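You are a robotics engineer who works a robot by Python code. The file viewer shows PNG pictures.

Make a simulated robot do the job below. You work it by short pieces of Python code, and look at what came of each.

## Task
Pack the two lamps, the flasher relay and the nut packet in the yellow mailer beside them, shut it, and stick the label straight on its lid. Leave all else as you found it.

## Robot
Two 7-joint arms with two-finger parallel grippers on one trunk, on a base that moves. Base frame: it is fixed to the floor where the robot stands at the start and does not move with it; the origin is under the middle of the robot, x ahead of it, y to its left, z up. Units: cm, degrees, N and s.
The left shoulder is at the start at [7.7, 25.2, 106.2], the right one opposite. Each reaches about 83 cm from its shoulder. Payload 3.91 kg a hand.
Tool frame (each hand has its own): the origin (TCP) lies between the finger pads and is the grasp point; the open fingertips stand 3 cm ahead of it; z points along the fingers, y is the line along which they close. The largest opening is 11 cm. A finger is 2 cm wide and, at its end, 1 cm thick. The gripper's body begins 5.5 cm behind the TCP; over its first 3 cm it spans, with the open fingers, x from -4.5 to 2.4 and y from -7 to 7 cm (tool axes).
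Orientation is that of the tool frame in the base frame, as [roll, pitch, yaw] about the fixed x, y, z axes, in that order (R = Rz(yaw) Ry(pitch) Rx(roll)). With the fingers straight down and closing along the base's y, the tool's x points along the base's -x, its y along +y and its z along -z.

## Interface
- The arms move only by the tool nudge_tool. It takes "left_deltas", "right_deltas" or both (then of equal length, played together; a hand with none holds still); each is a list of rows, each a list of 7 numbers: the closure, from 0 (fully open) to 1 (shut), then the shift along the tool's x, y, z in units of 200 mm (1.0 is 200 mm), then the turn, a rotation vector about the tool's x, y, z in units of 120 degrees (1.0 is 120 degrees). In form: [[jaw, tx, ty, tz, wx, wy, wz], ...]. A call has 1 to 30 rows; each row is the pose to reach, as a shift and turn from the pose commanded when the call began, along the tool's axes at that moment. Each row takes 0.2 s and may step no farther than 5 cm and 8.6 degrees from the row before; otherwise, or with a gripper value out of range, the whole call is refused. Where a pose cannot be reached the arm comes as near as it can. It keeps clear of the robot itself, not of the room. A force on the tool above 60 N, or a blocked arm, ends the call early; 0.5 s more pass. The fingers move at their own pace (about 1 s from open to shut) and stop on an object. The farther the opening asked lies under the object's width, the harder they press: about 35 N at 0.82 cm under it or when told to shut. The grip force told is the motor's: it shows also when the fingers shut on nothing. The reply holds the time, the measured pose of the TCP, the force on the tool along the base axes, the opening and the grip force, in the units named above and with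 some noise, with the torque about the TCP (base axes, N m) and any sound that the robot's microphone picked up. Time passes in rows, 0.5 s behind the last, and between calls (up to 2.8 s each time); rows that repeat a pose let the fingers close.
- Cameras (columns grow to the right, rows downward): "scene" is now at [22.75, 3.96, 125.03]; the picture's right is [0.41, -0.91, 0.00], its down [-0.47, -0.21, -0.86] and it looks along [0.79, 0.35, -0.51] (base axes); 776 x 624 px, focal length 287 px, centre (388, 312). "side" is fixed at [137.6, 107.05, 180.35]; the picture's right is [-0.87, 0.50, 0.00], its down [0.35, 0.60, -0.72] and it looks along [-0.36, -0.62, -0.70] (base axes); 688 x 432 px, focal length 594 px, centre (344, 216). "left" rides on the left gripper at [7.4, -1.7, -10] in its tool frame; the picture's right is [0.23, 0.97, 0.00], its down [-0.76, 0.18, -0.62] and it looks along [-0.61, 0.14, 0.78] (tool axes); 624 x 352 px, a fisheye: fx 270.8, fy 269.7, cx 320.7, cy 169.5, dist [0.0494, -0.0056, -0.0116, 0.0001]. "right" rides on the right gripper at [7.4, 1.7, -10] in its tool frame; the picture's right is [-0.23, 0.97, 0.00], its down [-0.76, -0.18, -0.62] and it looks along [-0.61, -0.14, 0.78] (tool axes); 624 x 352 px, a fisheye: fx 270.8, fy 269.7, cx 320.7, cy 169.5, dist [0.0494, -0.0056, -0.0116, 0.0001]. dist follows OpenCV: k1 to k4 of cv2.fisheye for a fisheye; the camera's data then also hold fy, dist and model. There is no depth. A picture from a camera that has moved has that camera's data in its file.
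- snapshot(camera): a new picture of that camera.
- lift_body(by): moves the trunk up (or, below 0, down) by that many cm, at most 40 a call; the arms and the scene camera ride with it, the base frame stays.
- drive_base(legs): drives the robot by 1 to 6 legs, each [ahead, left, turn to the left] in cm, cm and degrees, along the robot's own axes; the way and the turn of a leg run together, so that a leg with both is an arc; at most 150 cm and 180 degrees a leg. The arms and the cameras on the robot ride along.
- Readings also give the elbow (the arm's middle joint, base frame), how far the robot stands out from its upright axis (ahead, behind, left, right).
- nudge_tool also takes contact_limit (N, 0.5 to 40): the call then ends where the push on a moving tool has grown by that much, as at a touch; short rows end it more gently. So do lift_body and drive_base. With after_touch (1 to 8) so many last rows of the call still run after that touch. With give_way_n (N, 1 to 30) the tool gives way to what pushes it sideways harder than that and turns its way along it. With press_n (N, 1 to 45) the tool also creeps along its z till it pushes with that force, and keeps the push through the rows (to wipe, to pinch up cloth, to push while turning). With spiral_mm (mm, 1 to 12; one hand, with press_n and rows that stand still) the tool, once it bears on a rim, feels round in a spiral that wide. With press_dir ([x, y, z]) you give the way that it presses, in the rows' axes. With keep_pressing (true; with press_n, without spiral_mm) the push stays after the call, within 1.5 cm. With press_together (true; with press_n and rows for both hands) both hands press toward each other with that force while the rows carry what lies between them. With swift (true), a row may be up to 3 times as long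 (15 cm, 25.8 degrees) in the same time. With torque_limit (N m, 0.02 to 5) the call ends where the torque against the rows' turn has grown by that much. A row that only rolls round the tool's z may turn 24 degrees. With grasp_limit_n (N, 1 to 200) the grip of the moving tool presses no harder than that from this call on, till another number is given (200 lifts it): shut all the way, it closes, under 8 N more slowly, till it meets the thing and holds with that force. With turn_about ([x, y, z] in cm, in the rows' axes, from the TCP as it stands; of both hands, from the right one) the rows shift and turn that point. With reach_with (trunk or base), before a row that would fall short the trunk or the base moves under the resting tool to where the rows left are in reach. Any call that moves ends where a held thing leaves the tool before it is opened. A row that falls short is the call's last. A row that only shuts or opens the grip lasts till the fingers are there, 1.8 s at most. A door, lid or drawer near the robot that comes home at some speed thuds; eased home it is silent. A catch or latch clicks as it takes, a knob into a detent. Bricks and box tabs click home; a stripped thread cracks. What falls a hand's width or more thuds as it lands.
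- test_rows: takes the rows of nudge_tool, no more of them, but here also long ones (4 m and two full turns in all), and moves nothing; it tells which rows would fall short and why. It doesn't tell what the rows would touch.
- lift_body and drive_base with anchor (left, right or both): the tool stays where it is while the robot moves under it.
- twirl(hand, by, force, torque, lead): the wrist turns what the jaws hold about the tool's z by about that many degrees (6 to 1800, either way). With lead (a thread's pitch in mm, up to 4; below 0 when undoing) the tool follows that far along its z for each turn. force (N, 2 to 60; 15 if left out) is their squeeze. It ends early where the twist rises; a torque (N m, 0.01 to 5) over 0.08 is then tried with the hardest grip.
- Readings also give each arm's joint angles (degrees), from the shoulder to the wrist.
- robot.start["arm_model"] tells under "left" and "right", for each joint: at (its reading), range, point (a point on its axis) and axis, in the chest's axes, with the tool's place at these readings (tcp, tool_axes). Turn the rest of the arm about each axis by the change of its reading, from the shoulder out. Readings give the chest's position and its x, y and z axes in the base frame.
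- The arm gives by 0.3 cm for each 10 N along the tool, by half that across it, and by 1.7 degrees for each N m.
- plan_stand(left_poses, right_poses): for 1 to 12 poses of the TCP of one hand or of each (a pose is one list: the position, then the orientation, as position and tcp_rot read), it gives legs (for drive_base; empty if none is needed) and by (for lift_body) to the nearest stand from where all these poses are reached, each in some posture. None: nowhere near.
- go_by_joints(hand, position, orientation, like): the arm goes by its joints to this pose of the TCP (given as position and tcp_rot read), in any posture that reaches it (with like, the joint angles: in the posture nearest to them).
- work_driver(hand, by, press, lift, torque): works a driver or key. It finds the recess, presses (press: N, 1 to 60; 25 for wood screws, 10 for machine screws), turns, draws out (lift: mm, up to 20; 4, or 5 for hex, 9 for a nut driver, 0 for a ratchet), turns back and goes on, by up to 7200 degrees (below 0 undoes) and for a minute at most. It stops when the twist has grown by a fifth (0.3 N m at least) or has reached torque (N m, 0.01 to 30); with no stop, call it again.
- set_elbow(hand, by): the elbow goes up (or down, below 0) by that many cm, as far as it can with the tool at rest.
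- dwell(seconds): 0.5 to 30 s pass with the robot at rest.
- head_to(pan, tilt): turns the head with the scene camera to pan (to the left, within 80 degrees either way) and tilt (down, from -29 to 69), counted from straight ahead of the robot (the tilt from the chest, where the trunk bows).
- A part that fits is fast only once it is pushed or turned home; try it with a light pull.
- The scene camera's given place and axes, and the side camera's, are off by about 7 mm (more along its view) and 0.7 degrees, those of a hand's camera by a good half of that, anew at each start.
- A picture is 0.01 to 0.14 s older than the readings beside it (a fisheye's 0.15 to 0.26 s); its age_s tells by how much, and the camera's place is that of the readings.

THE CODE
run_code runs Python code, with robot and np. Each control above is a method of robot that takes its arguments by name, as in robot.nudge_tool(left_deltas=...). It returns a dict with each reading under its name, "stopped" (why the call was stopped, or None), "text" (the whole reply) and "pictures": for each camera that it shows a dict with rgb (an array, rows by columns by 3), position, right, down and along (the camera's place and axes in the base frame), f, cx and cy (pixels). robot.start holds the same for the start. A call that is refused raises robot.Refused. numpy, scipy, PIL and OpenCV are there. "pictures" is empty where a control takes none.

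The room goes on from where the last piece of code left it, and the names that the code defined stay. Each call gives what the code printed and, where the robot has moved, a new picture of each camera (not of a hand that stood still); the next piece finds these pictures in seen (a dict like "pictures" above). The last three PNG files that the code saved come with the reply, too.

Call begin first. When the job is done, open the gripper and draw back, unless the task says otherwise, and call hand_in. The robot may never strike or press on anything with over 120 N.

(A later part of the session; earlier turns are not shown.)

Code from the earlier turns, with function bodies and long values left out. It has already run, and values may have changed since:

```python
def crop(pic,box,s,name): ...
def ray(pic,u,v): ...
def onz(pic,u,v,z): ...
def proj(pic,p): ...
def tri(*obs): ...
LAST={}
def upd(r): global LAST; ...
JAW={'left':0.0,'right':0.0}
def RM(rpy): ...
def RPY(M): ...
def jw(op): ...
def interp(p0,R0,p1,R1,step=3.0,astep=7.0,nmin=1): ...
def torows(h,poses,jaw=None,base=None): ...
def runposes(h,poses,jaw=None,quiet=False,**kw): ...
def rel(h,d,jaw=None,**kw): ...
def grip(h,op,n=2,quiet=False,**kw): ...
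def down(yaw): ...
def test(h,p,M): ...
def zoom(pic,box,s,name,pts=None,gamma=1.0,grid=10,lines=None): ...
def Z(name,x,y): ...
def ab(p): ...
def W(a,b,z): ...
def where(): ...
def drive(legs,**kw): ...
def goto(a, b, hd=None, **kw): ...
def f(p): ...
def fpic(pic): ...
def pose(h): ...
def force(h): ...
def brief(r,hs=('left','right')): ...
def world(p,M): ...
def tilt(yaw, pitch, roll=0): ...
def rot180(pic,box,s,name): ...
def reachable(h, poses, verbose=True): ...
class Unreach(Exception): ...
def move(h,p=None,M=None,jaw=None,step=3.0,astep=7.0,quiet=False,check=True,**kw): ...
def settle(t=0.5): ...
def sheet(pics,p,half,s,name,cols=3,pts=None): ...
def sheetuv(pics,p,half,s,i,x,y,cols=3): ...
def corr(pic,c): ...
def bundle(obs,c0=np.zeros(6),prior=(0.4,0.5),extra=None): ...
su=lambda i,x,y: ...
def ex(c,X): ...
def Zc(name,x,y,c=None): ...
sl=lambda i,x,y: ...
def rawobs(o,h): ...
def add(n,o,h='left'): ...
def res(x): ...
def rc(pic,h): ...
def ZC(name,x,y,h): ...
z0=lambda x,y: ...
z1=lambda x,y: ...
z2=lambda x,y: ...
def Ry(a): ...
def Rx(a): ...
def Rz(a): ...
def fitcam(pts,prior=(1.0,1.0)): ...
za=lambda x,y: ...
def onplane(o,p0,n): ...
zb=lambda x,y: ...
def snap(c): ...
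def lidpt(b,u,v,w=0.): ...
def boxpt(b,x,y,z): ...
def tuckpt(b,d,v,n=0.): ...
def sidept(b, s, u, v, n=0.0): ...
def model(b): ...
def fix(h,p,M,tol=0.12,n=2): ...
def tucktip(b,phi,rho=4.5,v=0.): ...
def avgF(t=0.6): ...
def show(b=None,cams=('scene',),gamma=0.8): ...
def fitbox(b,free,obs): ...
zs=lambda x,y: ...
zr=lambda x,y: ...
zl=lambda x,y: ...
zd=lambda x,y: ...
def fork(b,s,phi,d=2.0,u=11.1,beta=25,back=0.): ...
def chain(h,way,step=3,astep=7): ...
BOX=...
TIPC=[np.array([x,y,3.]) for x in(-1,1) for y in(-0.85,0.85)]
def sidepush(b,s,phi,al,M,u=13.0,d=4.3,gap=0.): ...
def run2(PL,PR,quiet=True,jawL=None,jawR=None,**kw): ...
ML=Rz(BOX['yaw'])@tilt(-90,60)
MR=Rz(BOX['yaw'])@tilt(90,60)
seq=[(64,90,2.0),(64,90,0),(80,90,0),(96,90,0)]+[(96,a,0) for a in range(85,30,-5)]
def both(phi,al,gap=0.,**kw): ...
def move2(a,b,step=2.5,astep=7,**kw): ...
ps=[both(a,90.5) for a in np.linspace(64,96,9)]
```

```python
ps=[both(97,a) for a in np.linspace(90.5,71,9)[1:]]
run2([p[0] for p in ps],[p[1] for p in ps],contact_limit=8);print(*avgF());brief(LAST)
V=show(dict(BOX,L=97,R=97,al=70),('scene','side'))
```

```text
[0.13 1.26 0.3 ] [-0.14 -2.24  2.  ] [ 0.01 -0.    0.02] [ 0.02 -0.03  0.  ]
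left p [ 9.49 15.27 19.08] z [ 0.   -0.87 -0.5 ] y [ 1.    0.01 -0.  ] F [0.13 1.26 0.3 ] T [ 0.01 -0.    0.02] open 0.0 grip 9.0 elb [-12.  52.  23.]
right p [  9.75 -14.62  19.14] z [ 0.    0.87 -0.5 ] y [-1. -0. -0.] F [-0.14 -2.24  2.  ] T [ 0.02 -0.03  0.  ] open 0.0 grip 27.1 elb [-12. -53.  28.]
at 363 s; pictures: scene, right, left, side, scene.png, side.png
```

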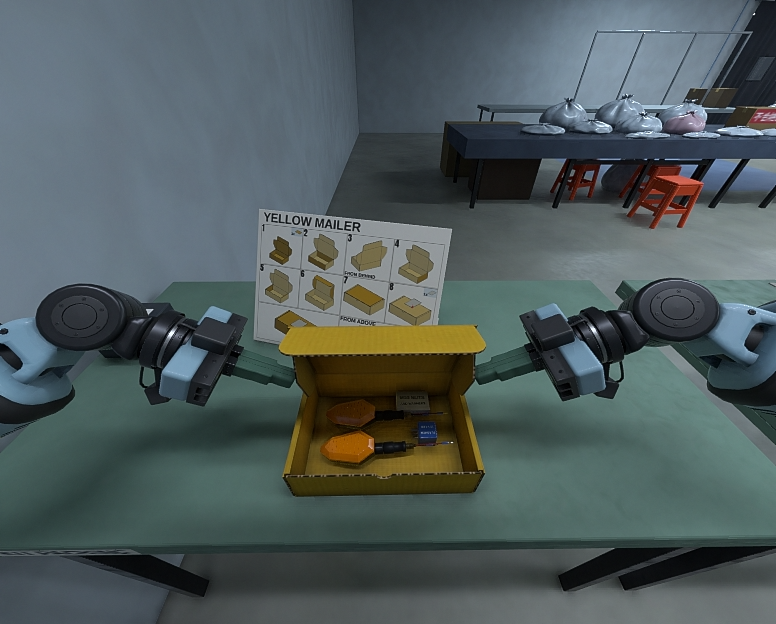

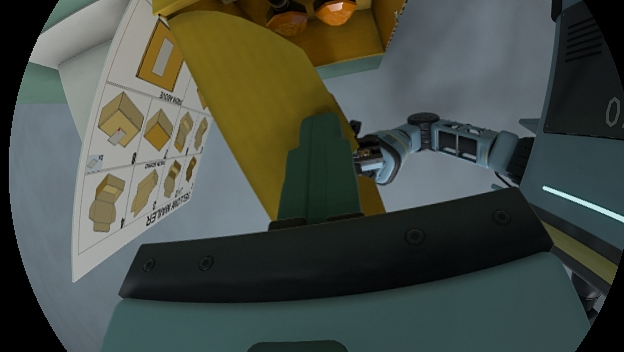

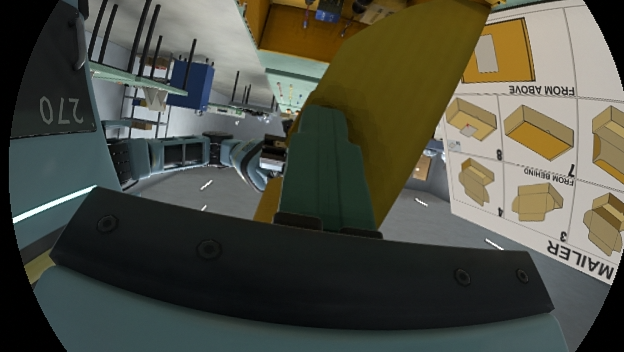

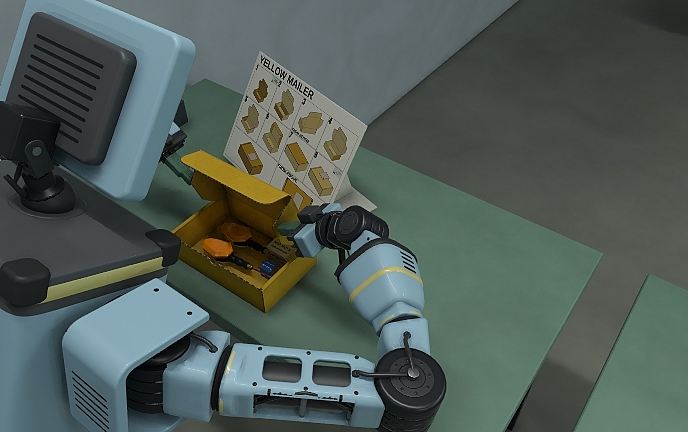

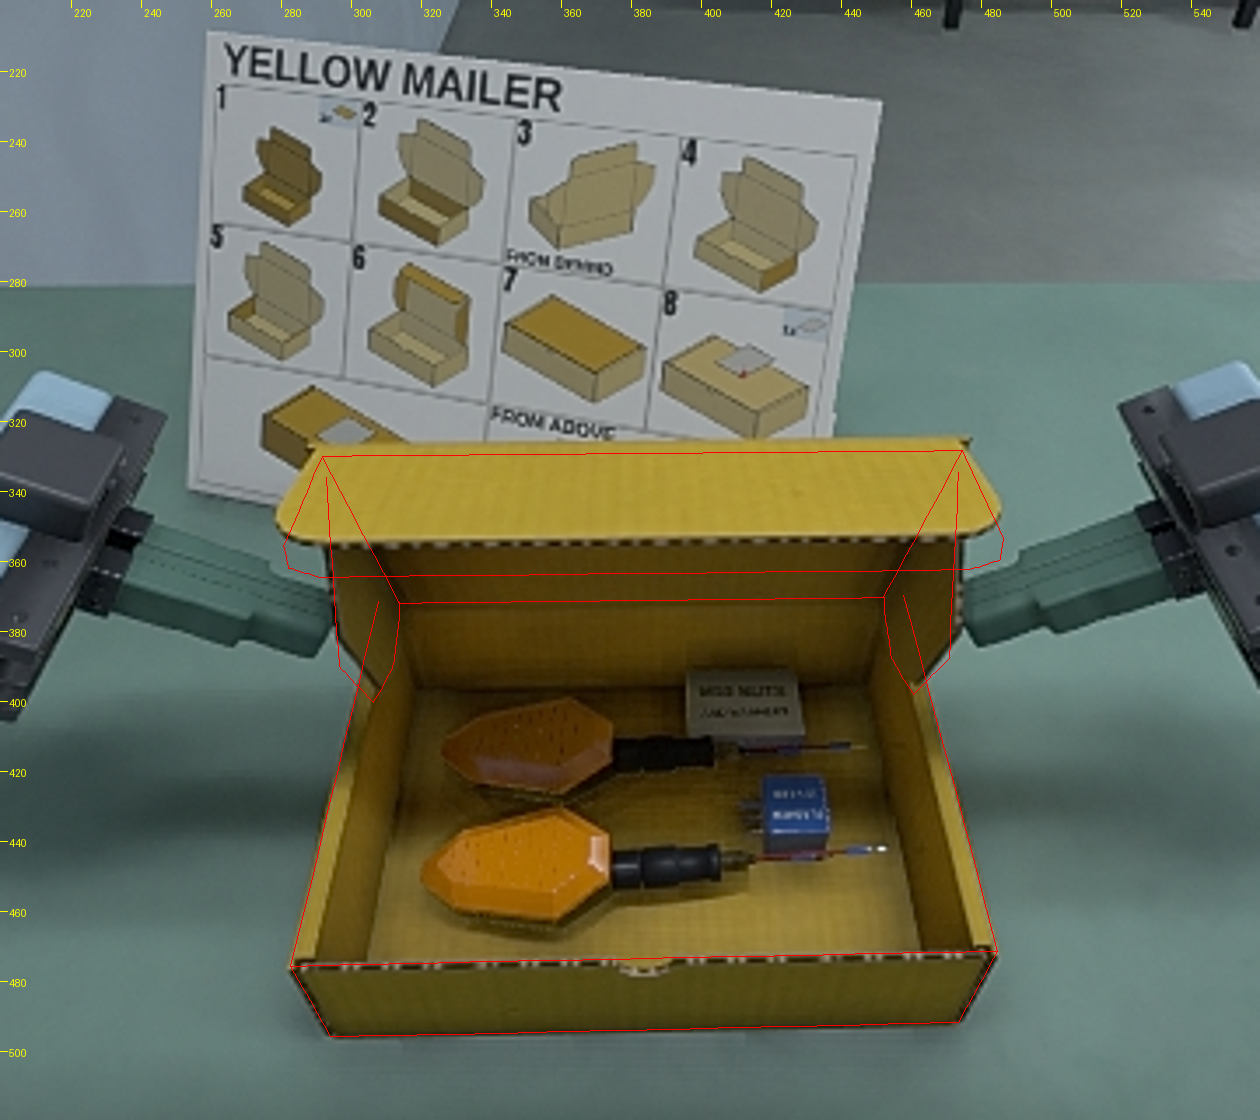

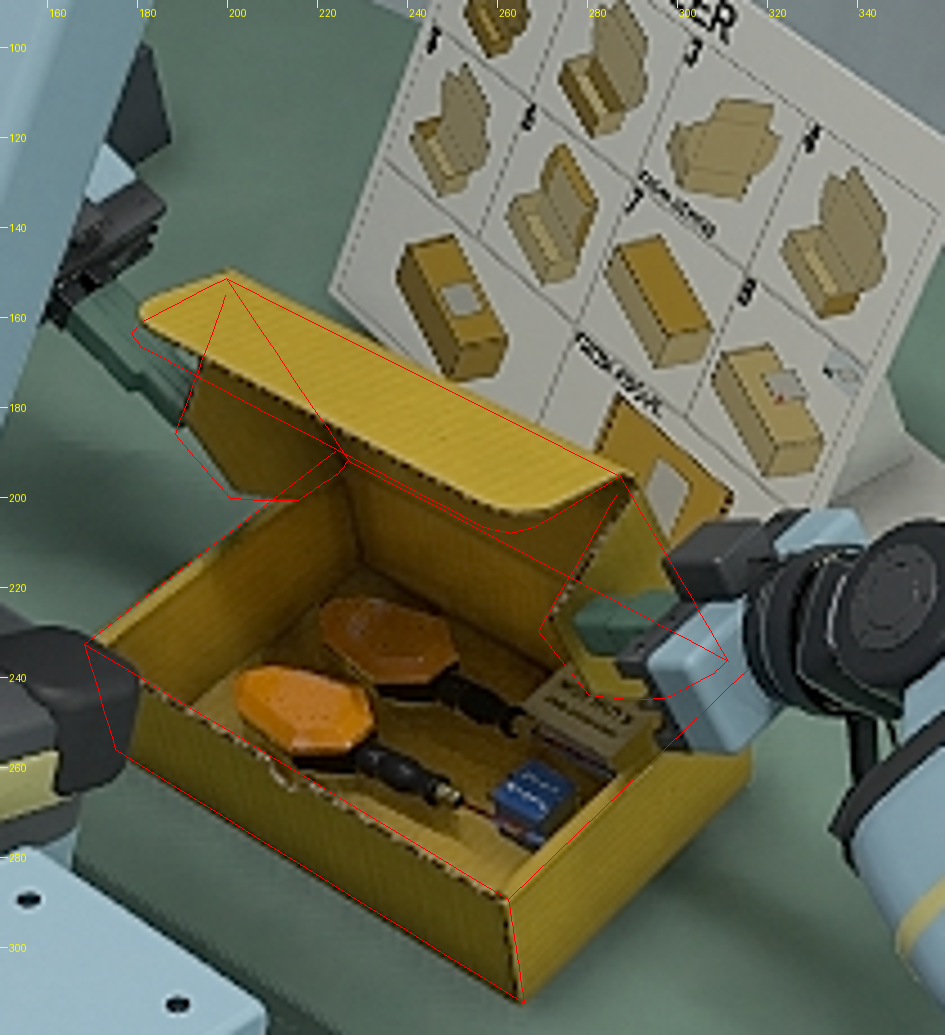

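```python
V=show(dict(BOX,L=97,R=97,al=72),('right','left'))
B2=fitbox(dict(BOX,L=97,R=97,al=72),['al','t'],[('lidL',zs(311,444)),('lidR',zs(971,440)),('lidL',zd(230,269)),('lidR',zd(632,478)),('tuck',zs(640,541)),('tuck',zd(330,428))])
def contact(b,h):
    s=1 if h=='left' else -1;p,M=pose(h);out=[]
    for q in TIPC:
        if q[0]>0: continue
        c=p+M@q;o=lidpt(b,0,0);U=lidpt(b,1,0)-o;Wv=lidpt(b,0,0,1)-o;Vv=lidpt(b,0,1)-o
        out.append(np.array([(c-o)@U,(c-o)@Wv,s*(c-o)@Vv]))
    return out
print(contact(B2,'left'),contact(B2,'right'))
```

```text
{'x': 18.67, 'y': 0.44, 'yaw': 0.31, 'al': 71.52, 't': 56.16, 'L': 97, 'R': 97} rms 0.73
[array([13.34,  6.04, 11.78]), array([12.8 ,  4.43, 11.78])] [array([12.84,  4.29, 11.91]), array([13.38,  5.9 , 11.91])]
at 363 s; pictures: right.png, left.png
```

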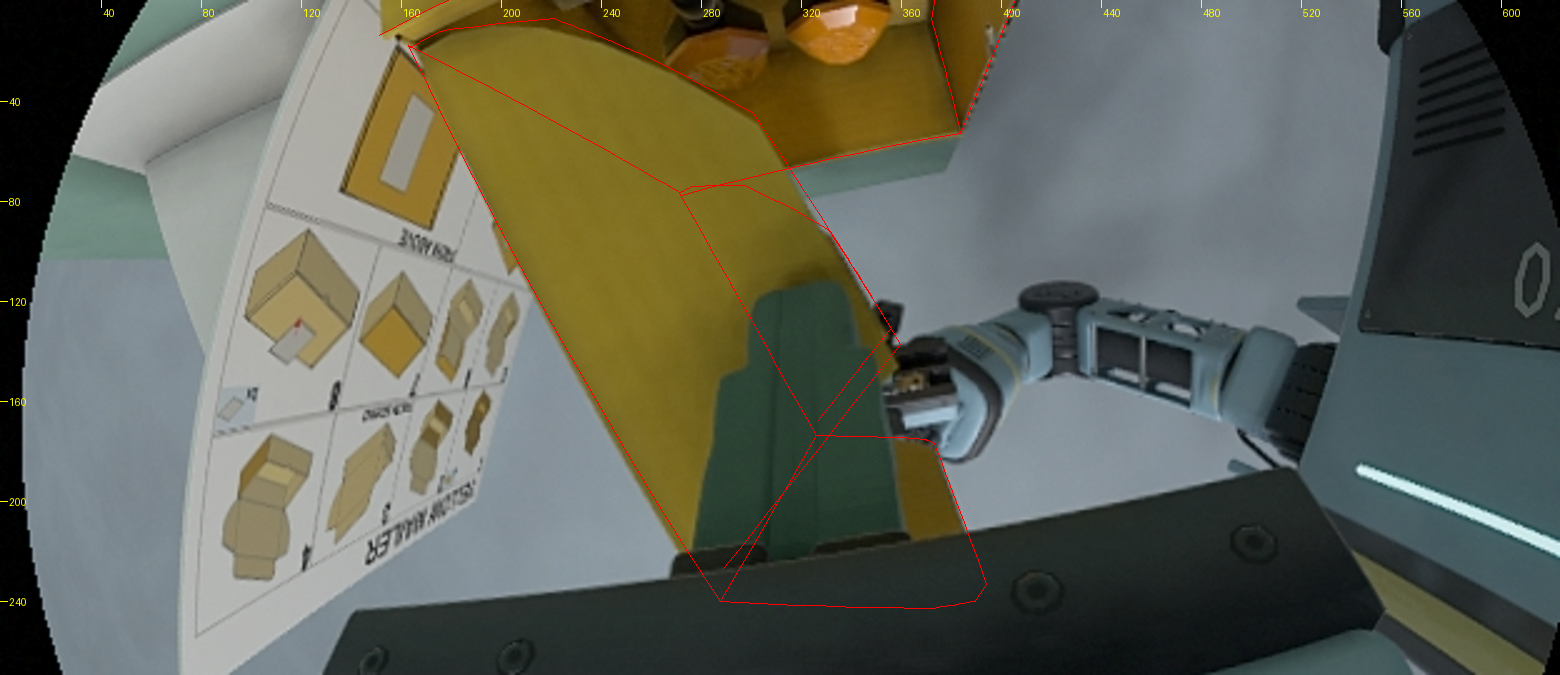

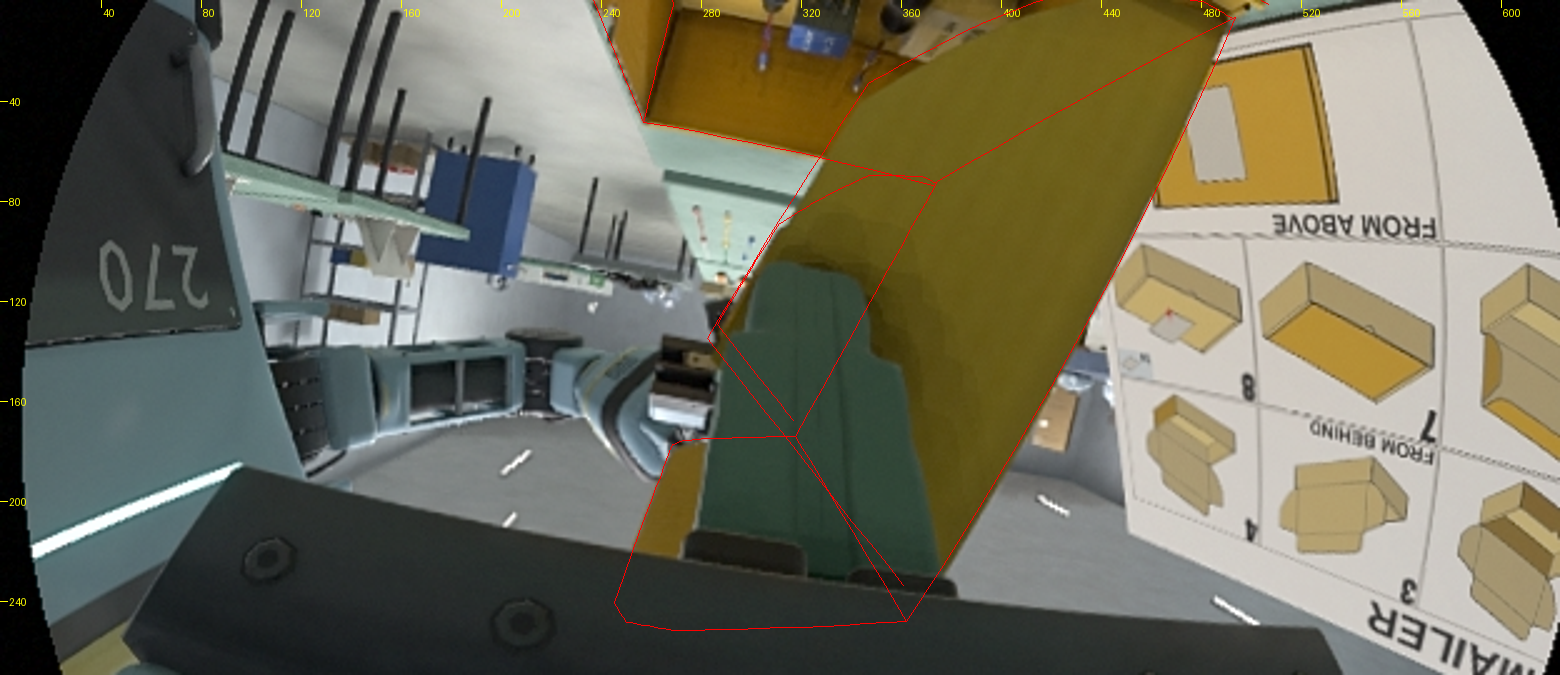

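```python
ps=[both(97,a) for a in np.linspace(71,51,9)[1:]]
run2([p[0] for p in ps],[p[1] for p in ps],contact_limit=8);print(*avgF());brief(LAST)
V=show(dict(BOX,L=97,R=97,al=52.5,t=57),('scene','right','left'))
```

```text
[-0.68  0.2   0.5 ] [ 0.49  0.11 -0.9 ] [-0.02  0.01  0.  ] [-0.01 -0.    0.03]
left p [ 6.27 15.14 15.65] z [ 0.   -0.86 -0.5 ] y [ 1.  0. -0.] F [-0.68  0.2   0.5 ] T [-0.02  0.01  0.  ] open 0.0 grip 7.9 elb [-15.  54.  22.]
right p [  6.6  -14.47  15.52] z [-0.01  0.86 -0.5 ] y [-1.   -0.01  0.  ] F [ 0.49  0.11 -0.9 ] T [-0.01 -0.    0.03] open 0.0 grip 27.3 elb [-13. -54.  27.]
at 366 s; pictures: scene, right, left, side, scene.png, right.png, left.png
```

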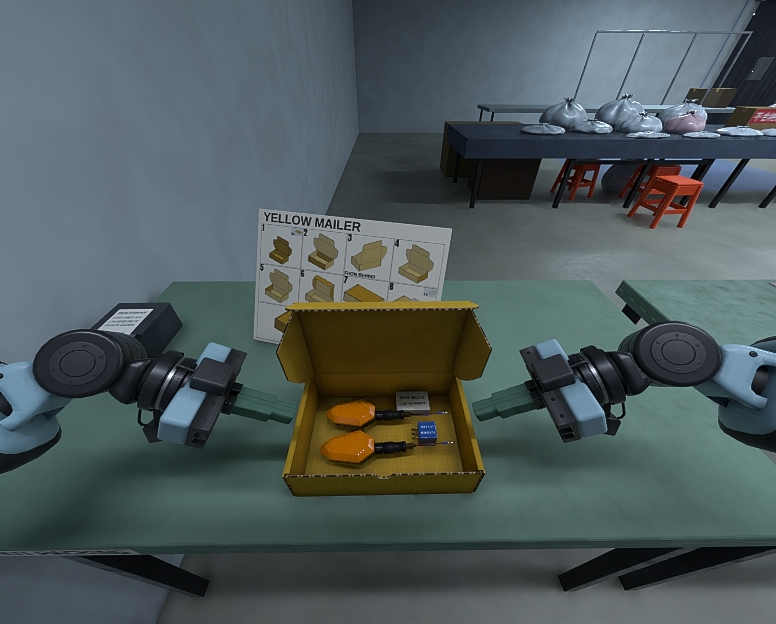

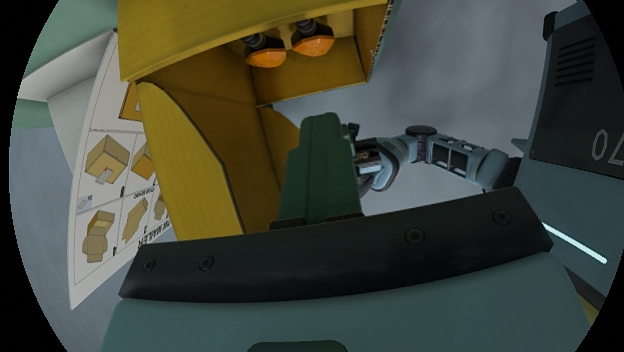

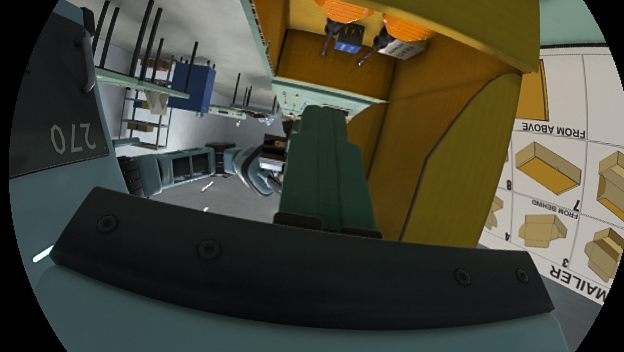

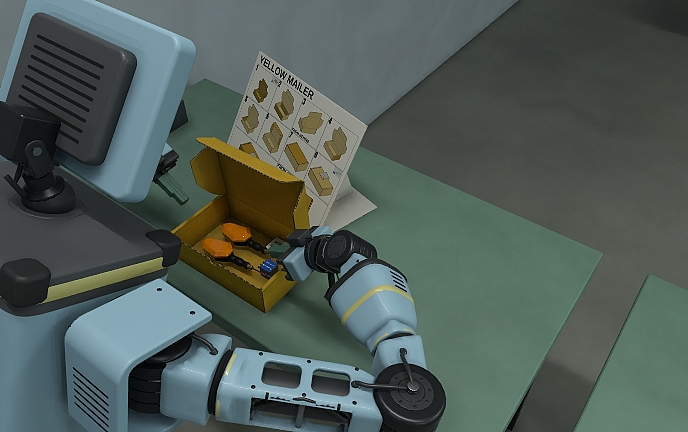

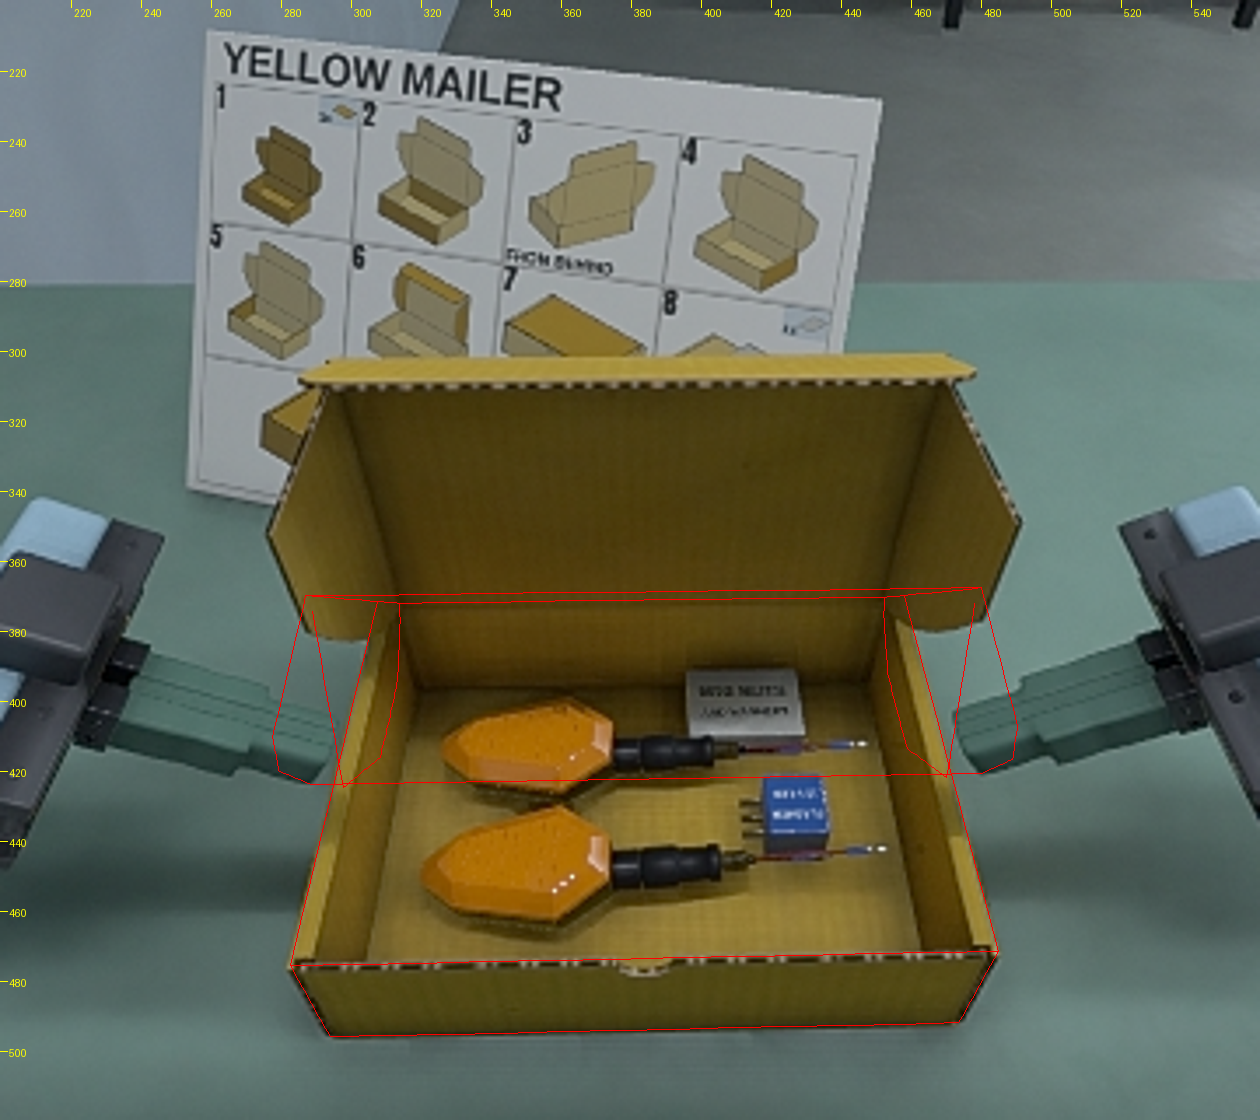

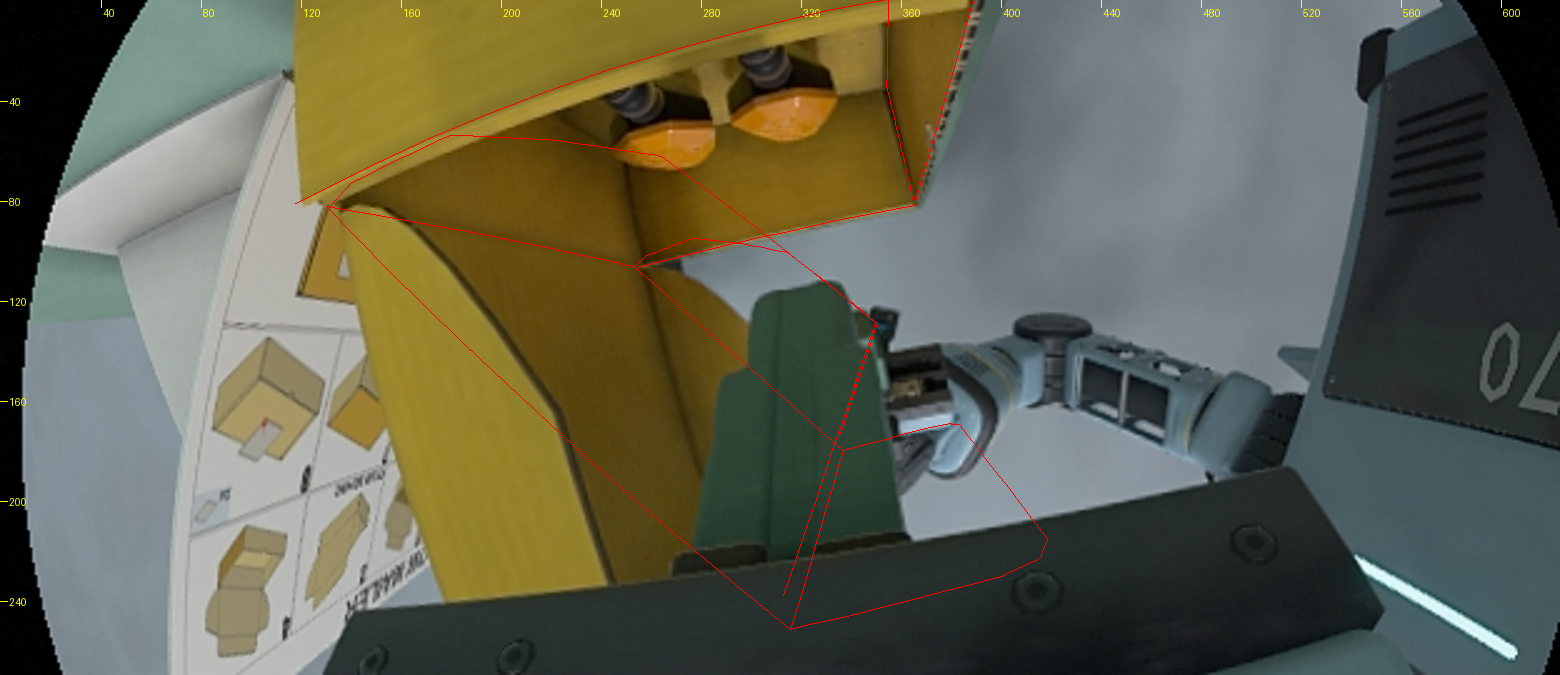

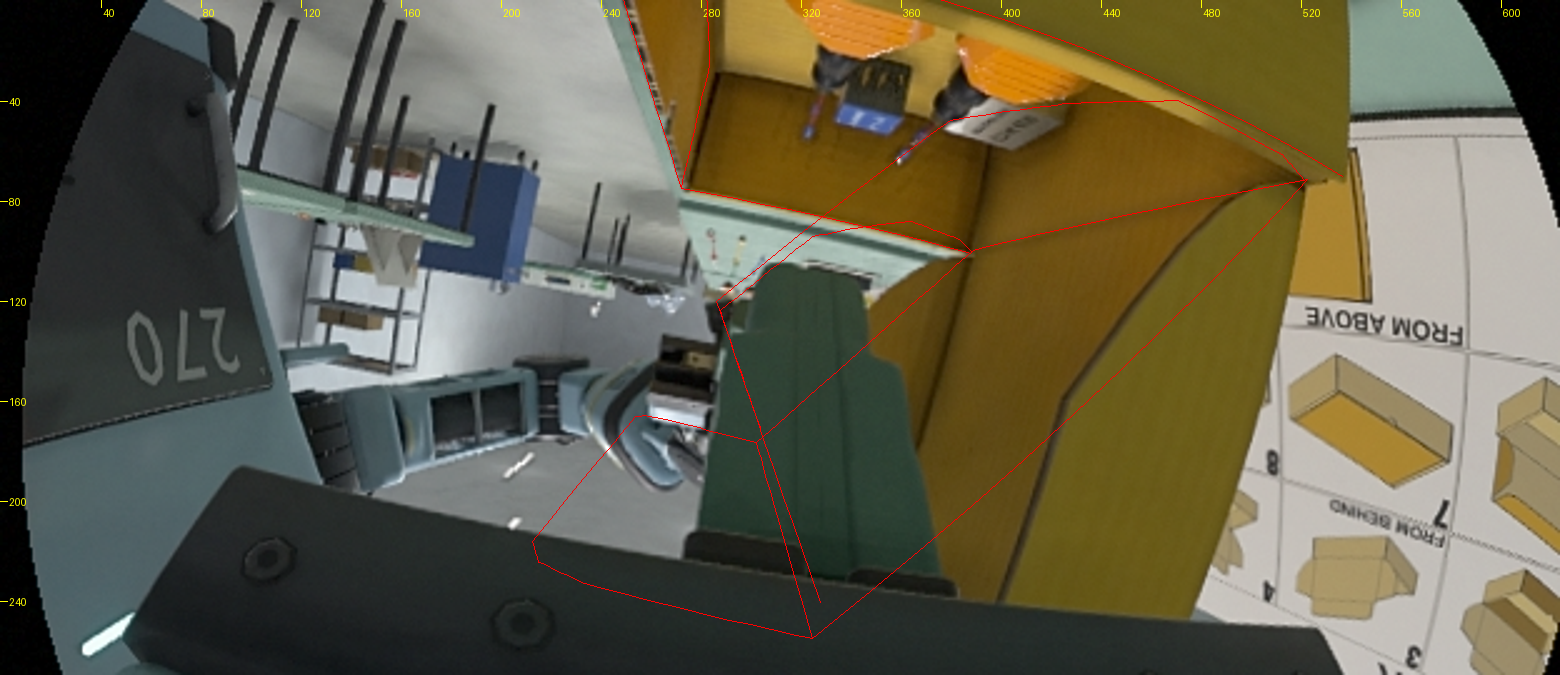

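```python
BOX=fitbox(dict(BOX,L=73.,R=73.,al=85.,t=57.),['x','y','yaw','al','t','L','R'],[('FLt',zs(287,965)),('FRt',zs(997,951)),('FLb',zs(332,1035)),('FRb',zs(961,1018)),('fRt',zs(1021,521)),('fLt',zs(267,534)),('fLm',zs(306,631)),('fRm',zs(984,619)),('tuck',zs(640,387)),('lidL',zs(328,361)),('lidR',zs(949,354)),
 ('FLt',zr(918,206)),('fRm',zr(561,412)),('FRt',zl(680,189)),('fLm',zl(1061,398))])
GAM=22;WO=4.7
def vblock(b,s,al,phi=96.,u=13.0,out=0.,backw=0.,roll=0.):
    bb=dict(b,al=al);o=lidpt(bb,0,0);U=lidpt(bb,1,0)-o;Wv=lidpt(bb,0,0,1)-o;Vv=s*(lidpt(bb,0,1)-o)
    g=np.radians(GAM);z=-np.cos(g)*Vv+np.sin(g)*Wv;c=np.cos(g)*Wv+np.sin(g)*Vv
    wB=WO*np.cos(g)-0.15;vB=12.65-0.62*u/17.1+0.15-wB*np.tan(np.radians(phi-90))
    T=o+U*u+Wv*(wB-backw)+Vv*(vB+out)-c*WO/2
    x=-U;M=np.array([x,np.cross(z,x),z]).T
    return T-3*z,M
def vb(al,**kw): return vblock(BOX,1,al,**kw),vblock(BOX,-1,al,**kw)
a0=BOX['al']
for i,h in enumerate(('left','right')):
    p,M=pose(h);s=1-2*i
    way=[(p+[1,s*8,3],M),vb(a0,out=6,backw=0.5)[i],vb(a0,backw=0.5)[i]]+[vb(a)[i] for a in np.linspace(a0,28,8)]
    print(way[1][0],way[-1][0],way[-1][1][:,2],reachable(h,chain(h,way)))
```

```text
{'x': 18.47, 'y': 0.51, 'yaw': 0.51, 'al': 87.86, 't': 61.01, 'L': 74.79, 'R': 72.24} rms 1.64
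[17.4  20.28 20.68] [ 6.44 14.19 13.  ] [-0.17 -0.93 -0.33] True
[ 17.75 -19.29  20.68] [  6.69 -13.39  13.  ] [-0.18  0.93 -0.33] True
at 366 s; pictures: scene, side
```

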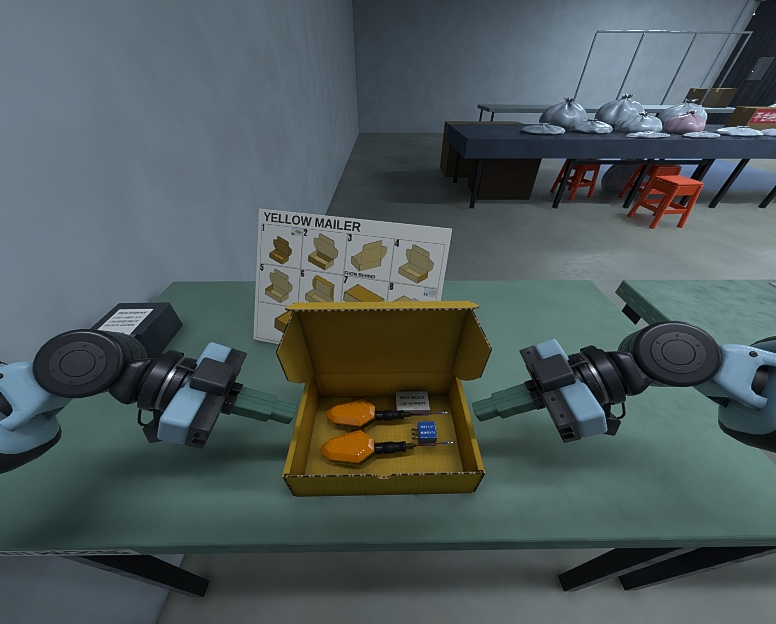

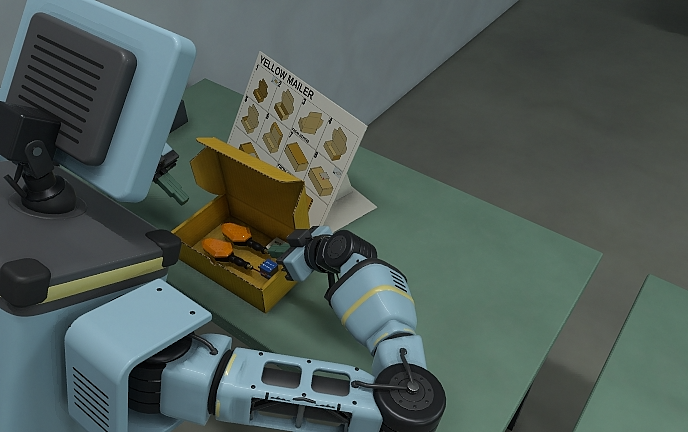

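```python
BOX.update(x=18.65,y=0.46,yaw=0.35)
pL,M1=pose('left');pR,M2=pose('right')
move2((pL+[1,8,3],M1),(pR+[1,-8,3],M2))
JAW['left']=JAW['right']=jw(WO)
a0=87.0
move2(*vb(a0,out=6,backw=0.5));move2(*vb(a0,out=6,backw=0.5));settle();brief(LAST)
V=show(dict(BOX,al=a0),('scene','right','left'))
```

```text
left p [17.49 20.27 20.75] z [-0.36 -0.93 -0.02] y [ 0.93 -0.36  0.05] F [ 0.36 -0.16  1.1 ] T [-0.03  0.03  0.03] open 4.69 grip 0.1 elb [-5. 45. 19.]
right p [ 17.7  -19.34  20.64] z [-0.38  0.93 -0.02] y [-0.92 -0.38 -0.05] F [-0.21 -0.23 -0.3 ] T [0.03 0.01 0.01] open 4.69 grip 0.0 elb [ -5. -45.  20.]
at 370 s; pictures: scene, right, left, side, scene.png, right.png, left.png
```

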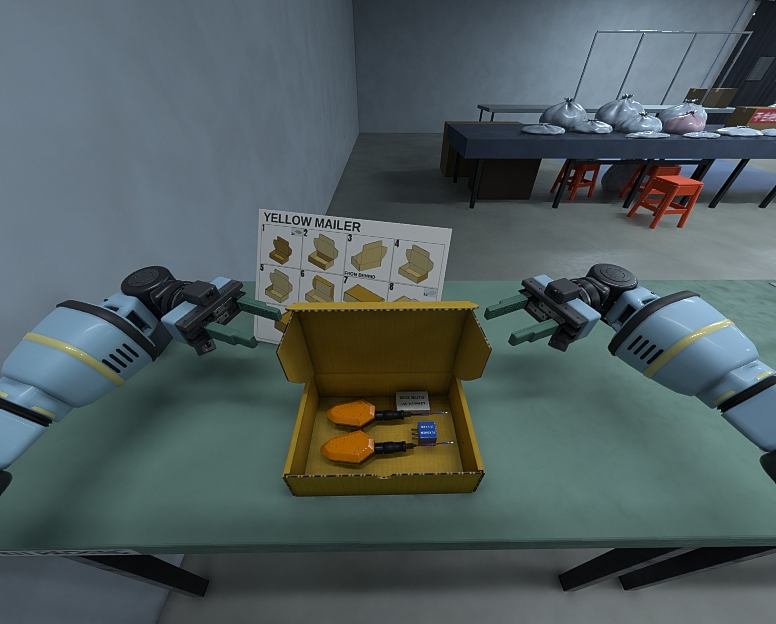

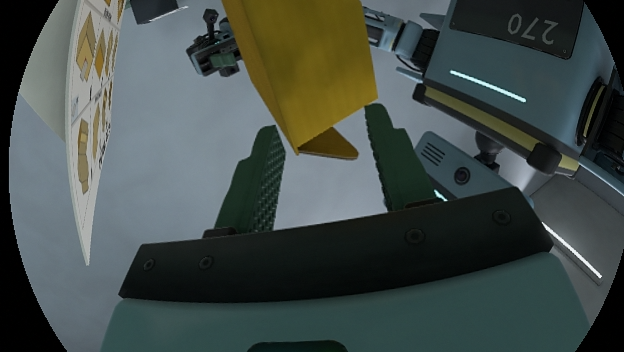

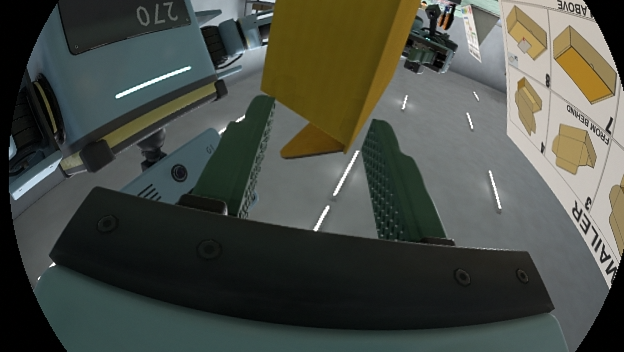

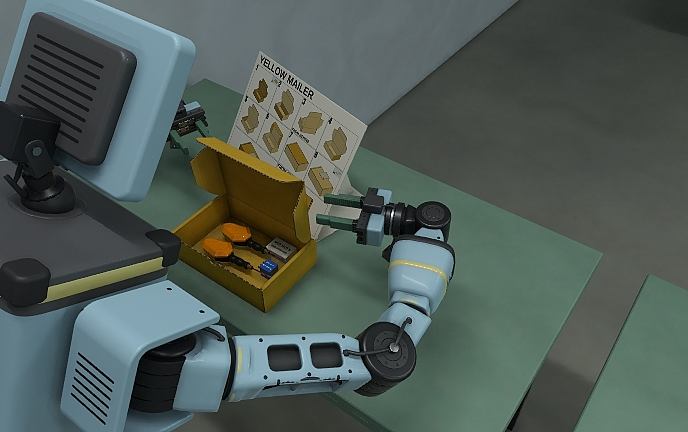

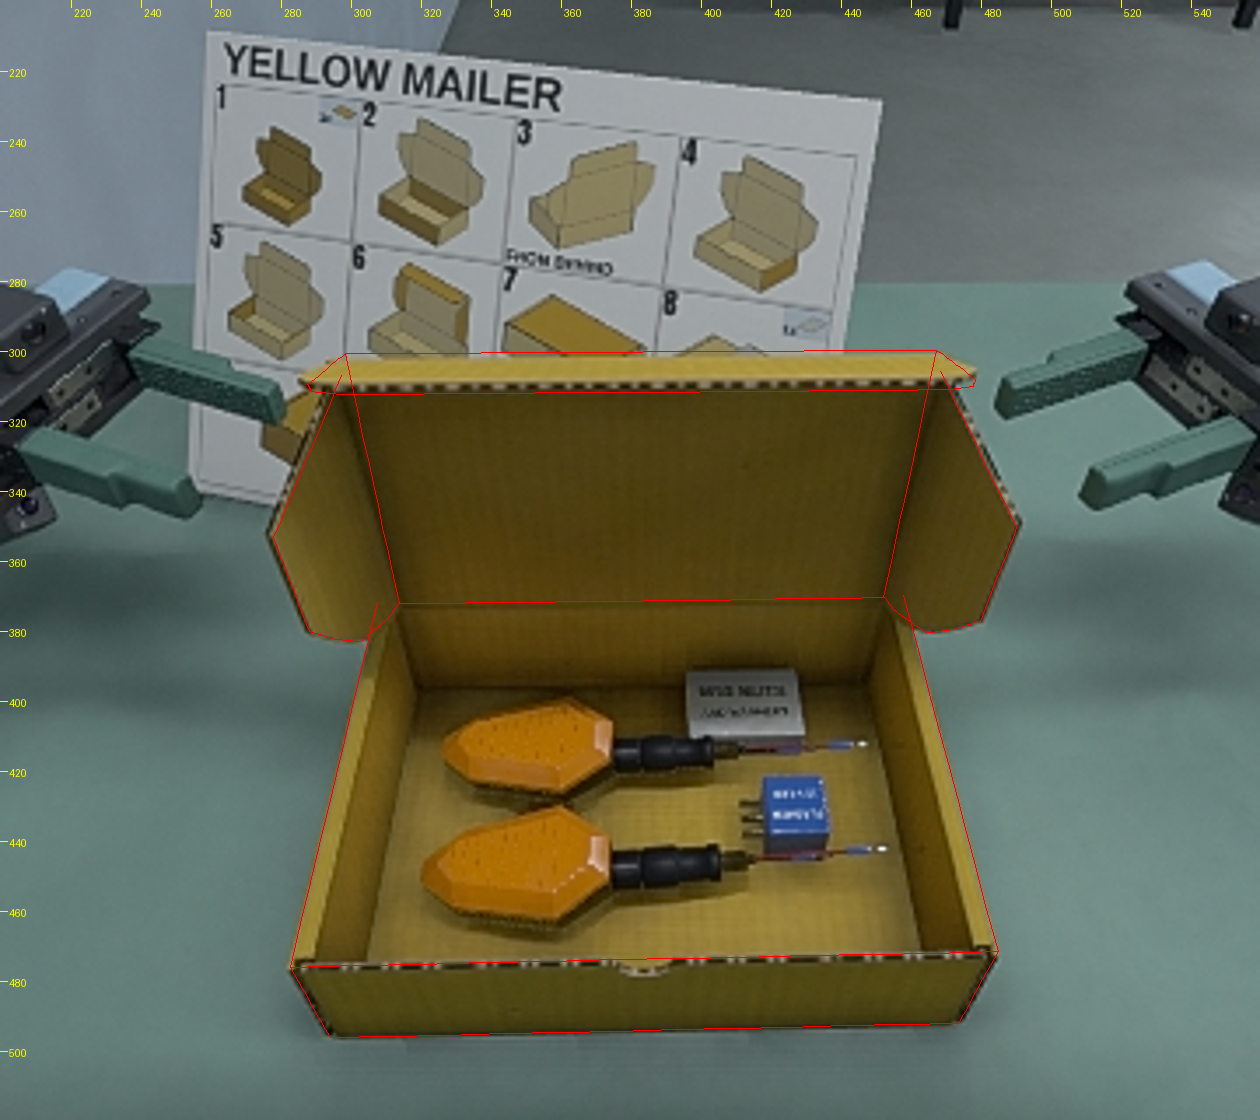

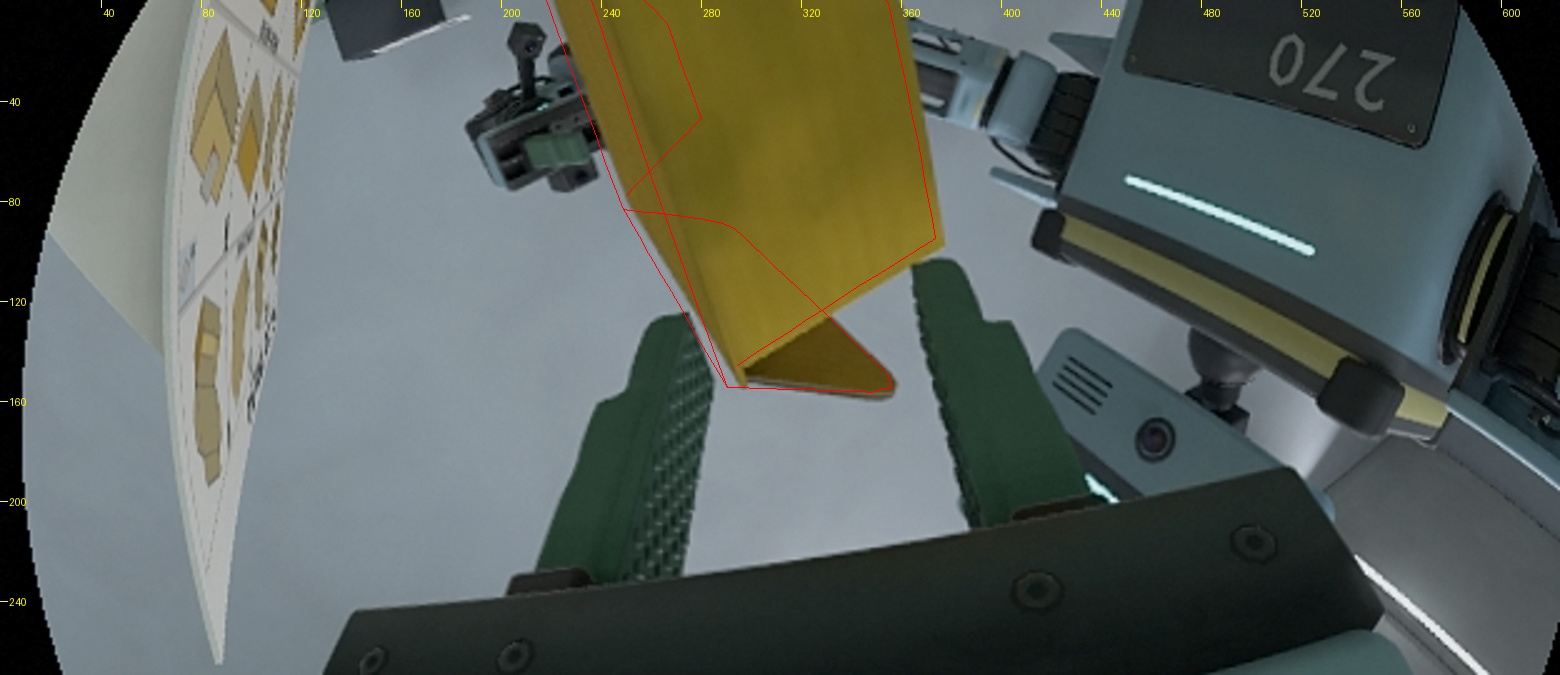

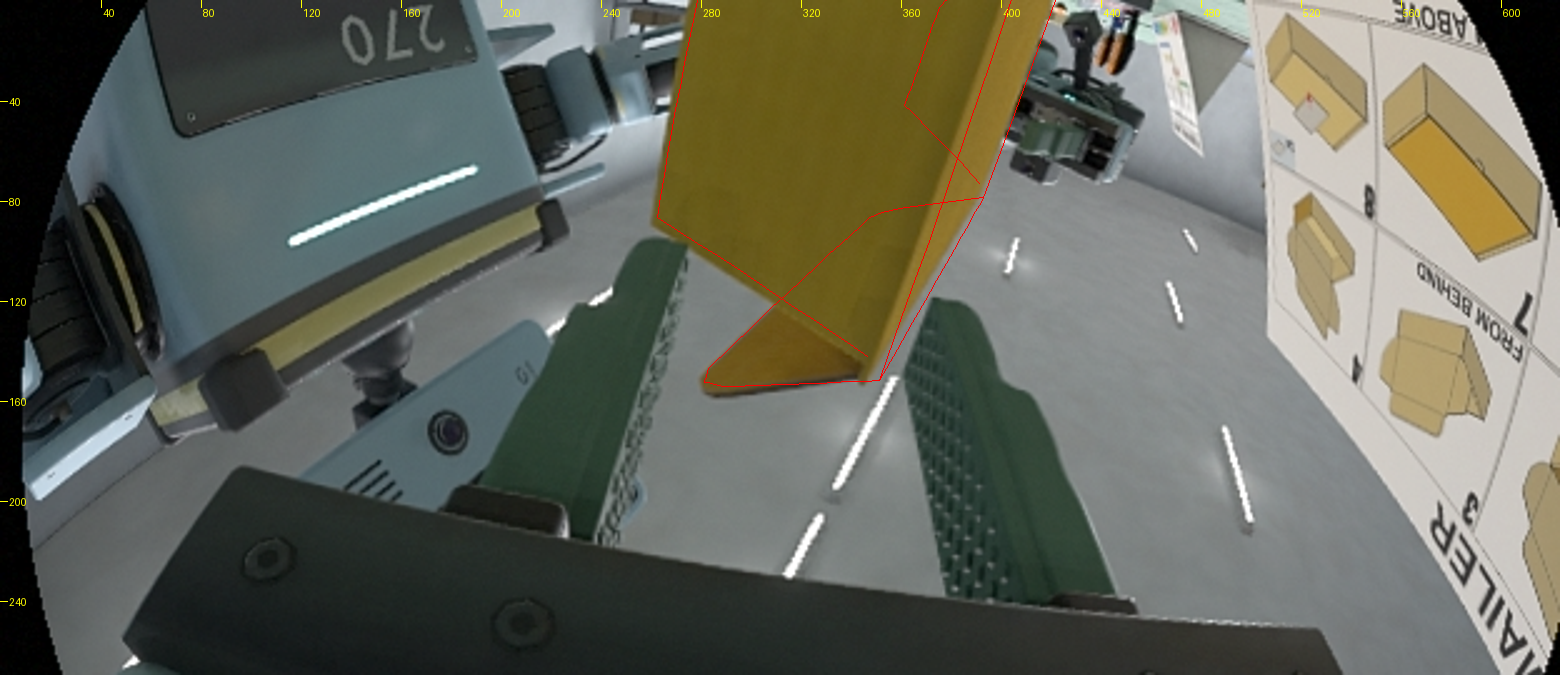

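```python
a0=86.0
move2(*vb(a0,out=2.0,backw=0.4,phi=95),step=1.5)
ps=[vb(a0,out=o,backw=0.3*o/2+0.1,phi=95) for o in np.linspace(2,0,6)[1:]]+[vb(a,phi=95) for a in np.linspace(a0,55,12)]
run2([p[0] for p in ps],[p[1] for p in ps],contact_limit=8);brief(LAST)
V=show(dict(BOX,L=95,R=95,al=55),('scene','right','left'))
```

```text
left p [10.51 14.37 17.79] z [-0.3  -0.93 -0.22] y [ 0.76 -0.37  0.53] F [ 1.23  1.75 -0.1 ] T [ 0.03 -0.01 -0.02] open 4.73 grip 0.7 elb [-10.  47.  16.]
right p [ 10.54 -13.49  17.91] z [-0.32  0.92 -0.21] y [-0.76 -0.38 -0.53] F [ 1.37 -3.03  1.9 ] T [-0.01  0.04  0.02] open 4.7 grip 0.8 elb [ -9. -46.  15.]
at 376 s; pictures: scene, right, left, side, scene.png, right.png, left.png
```

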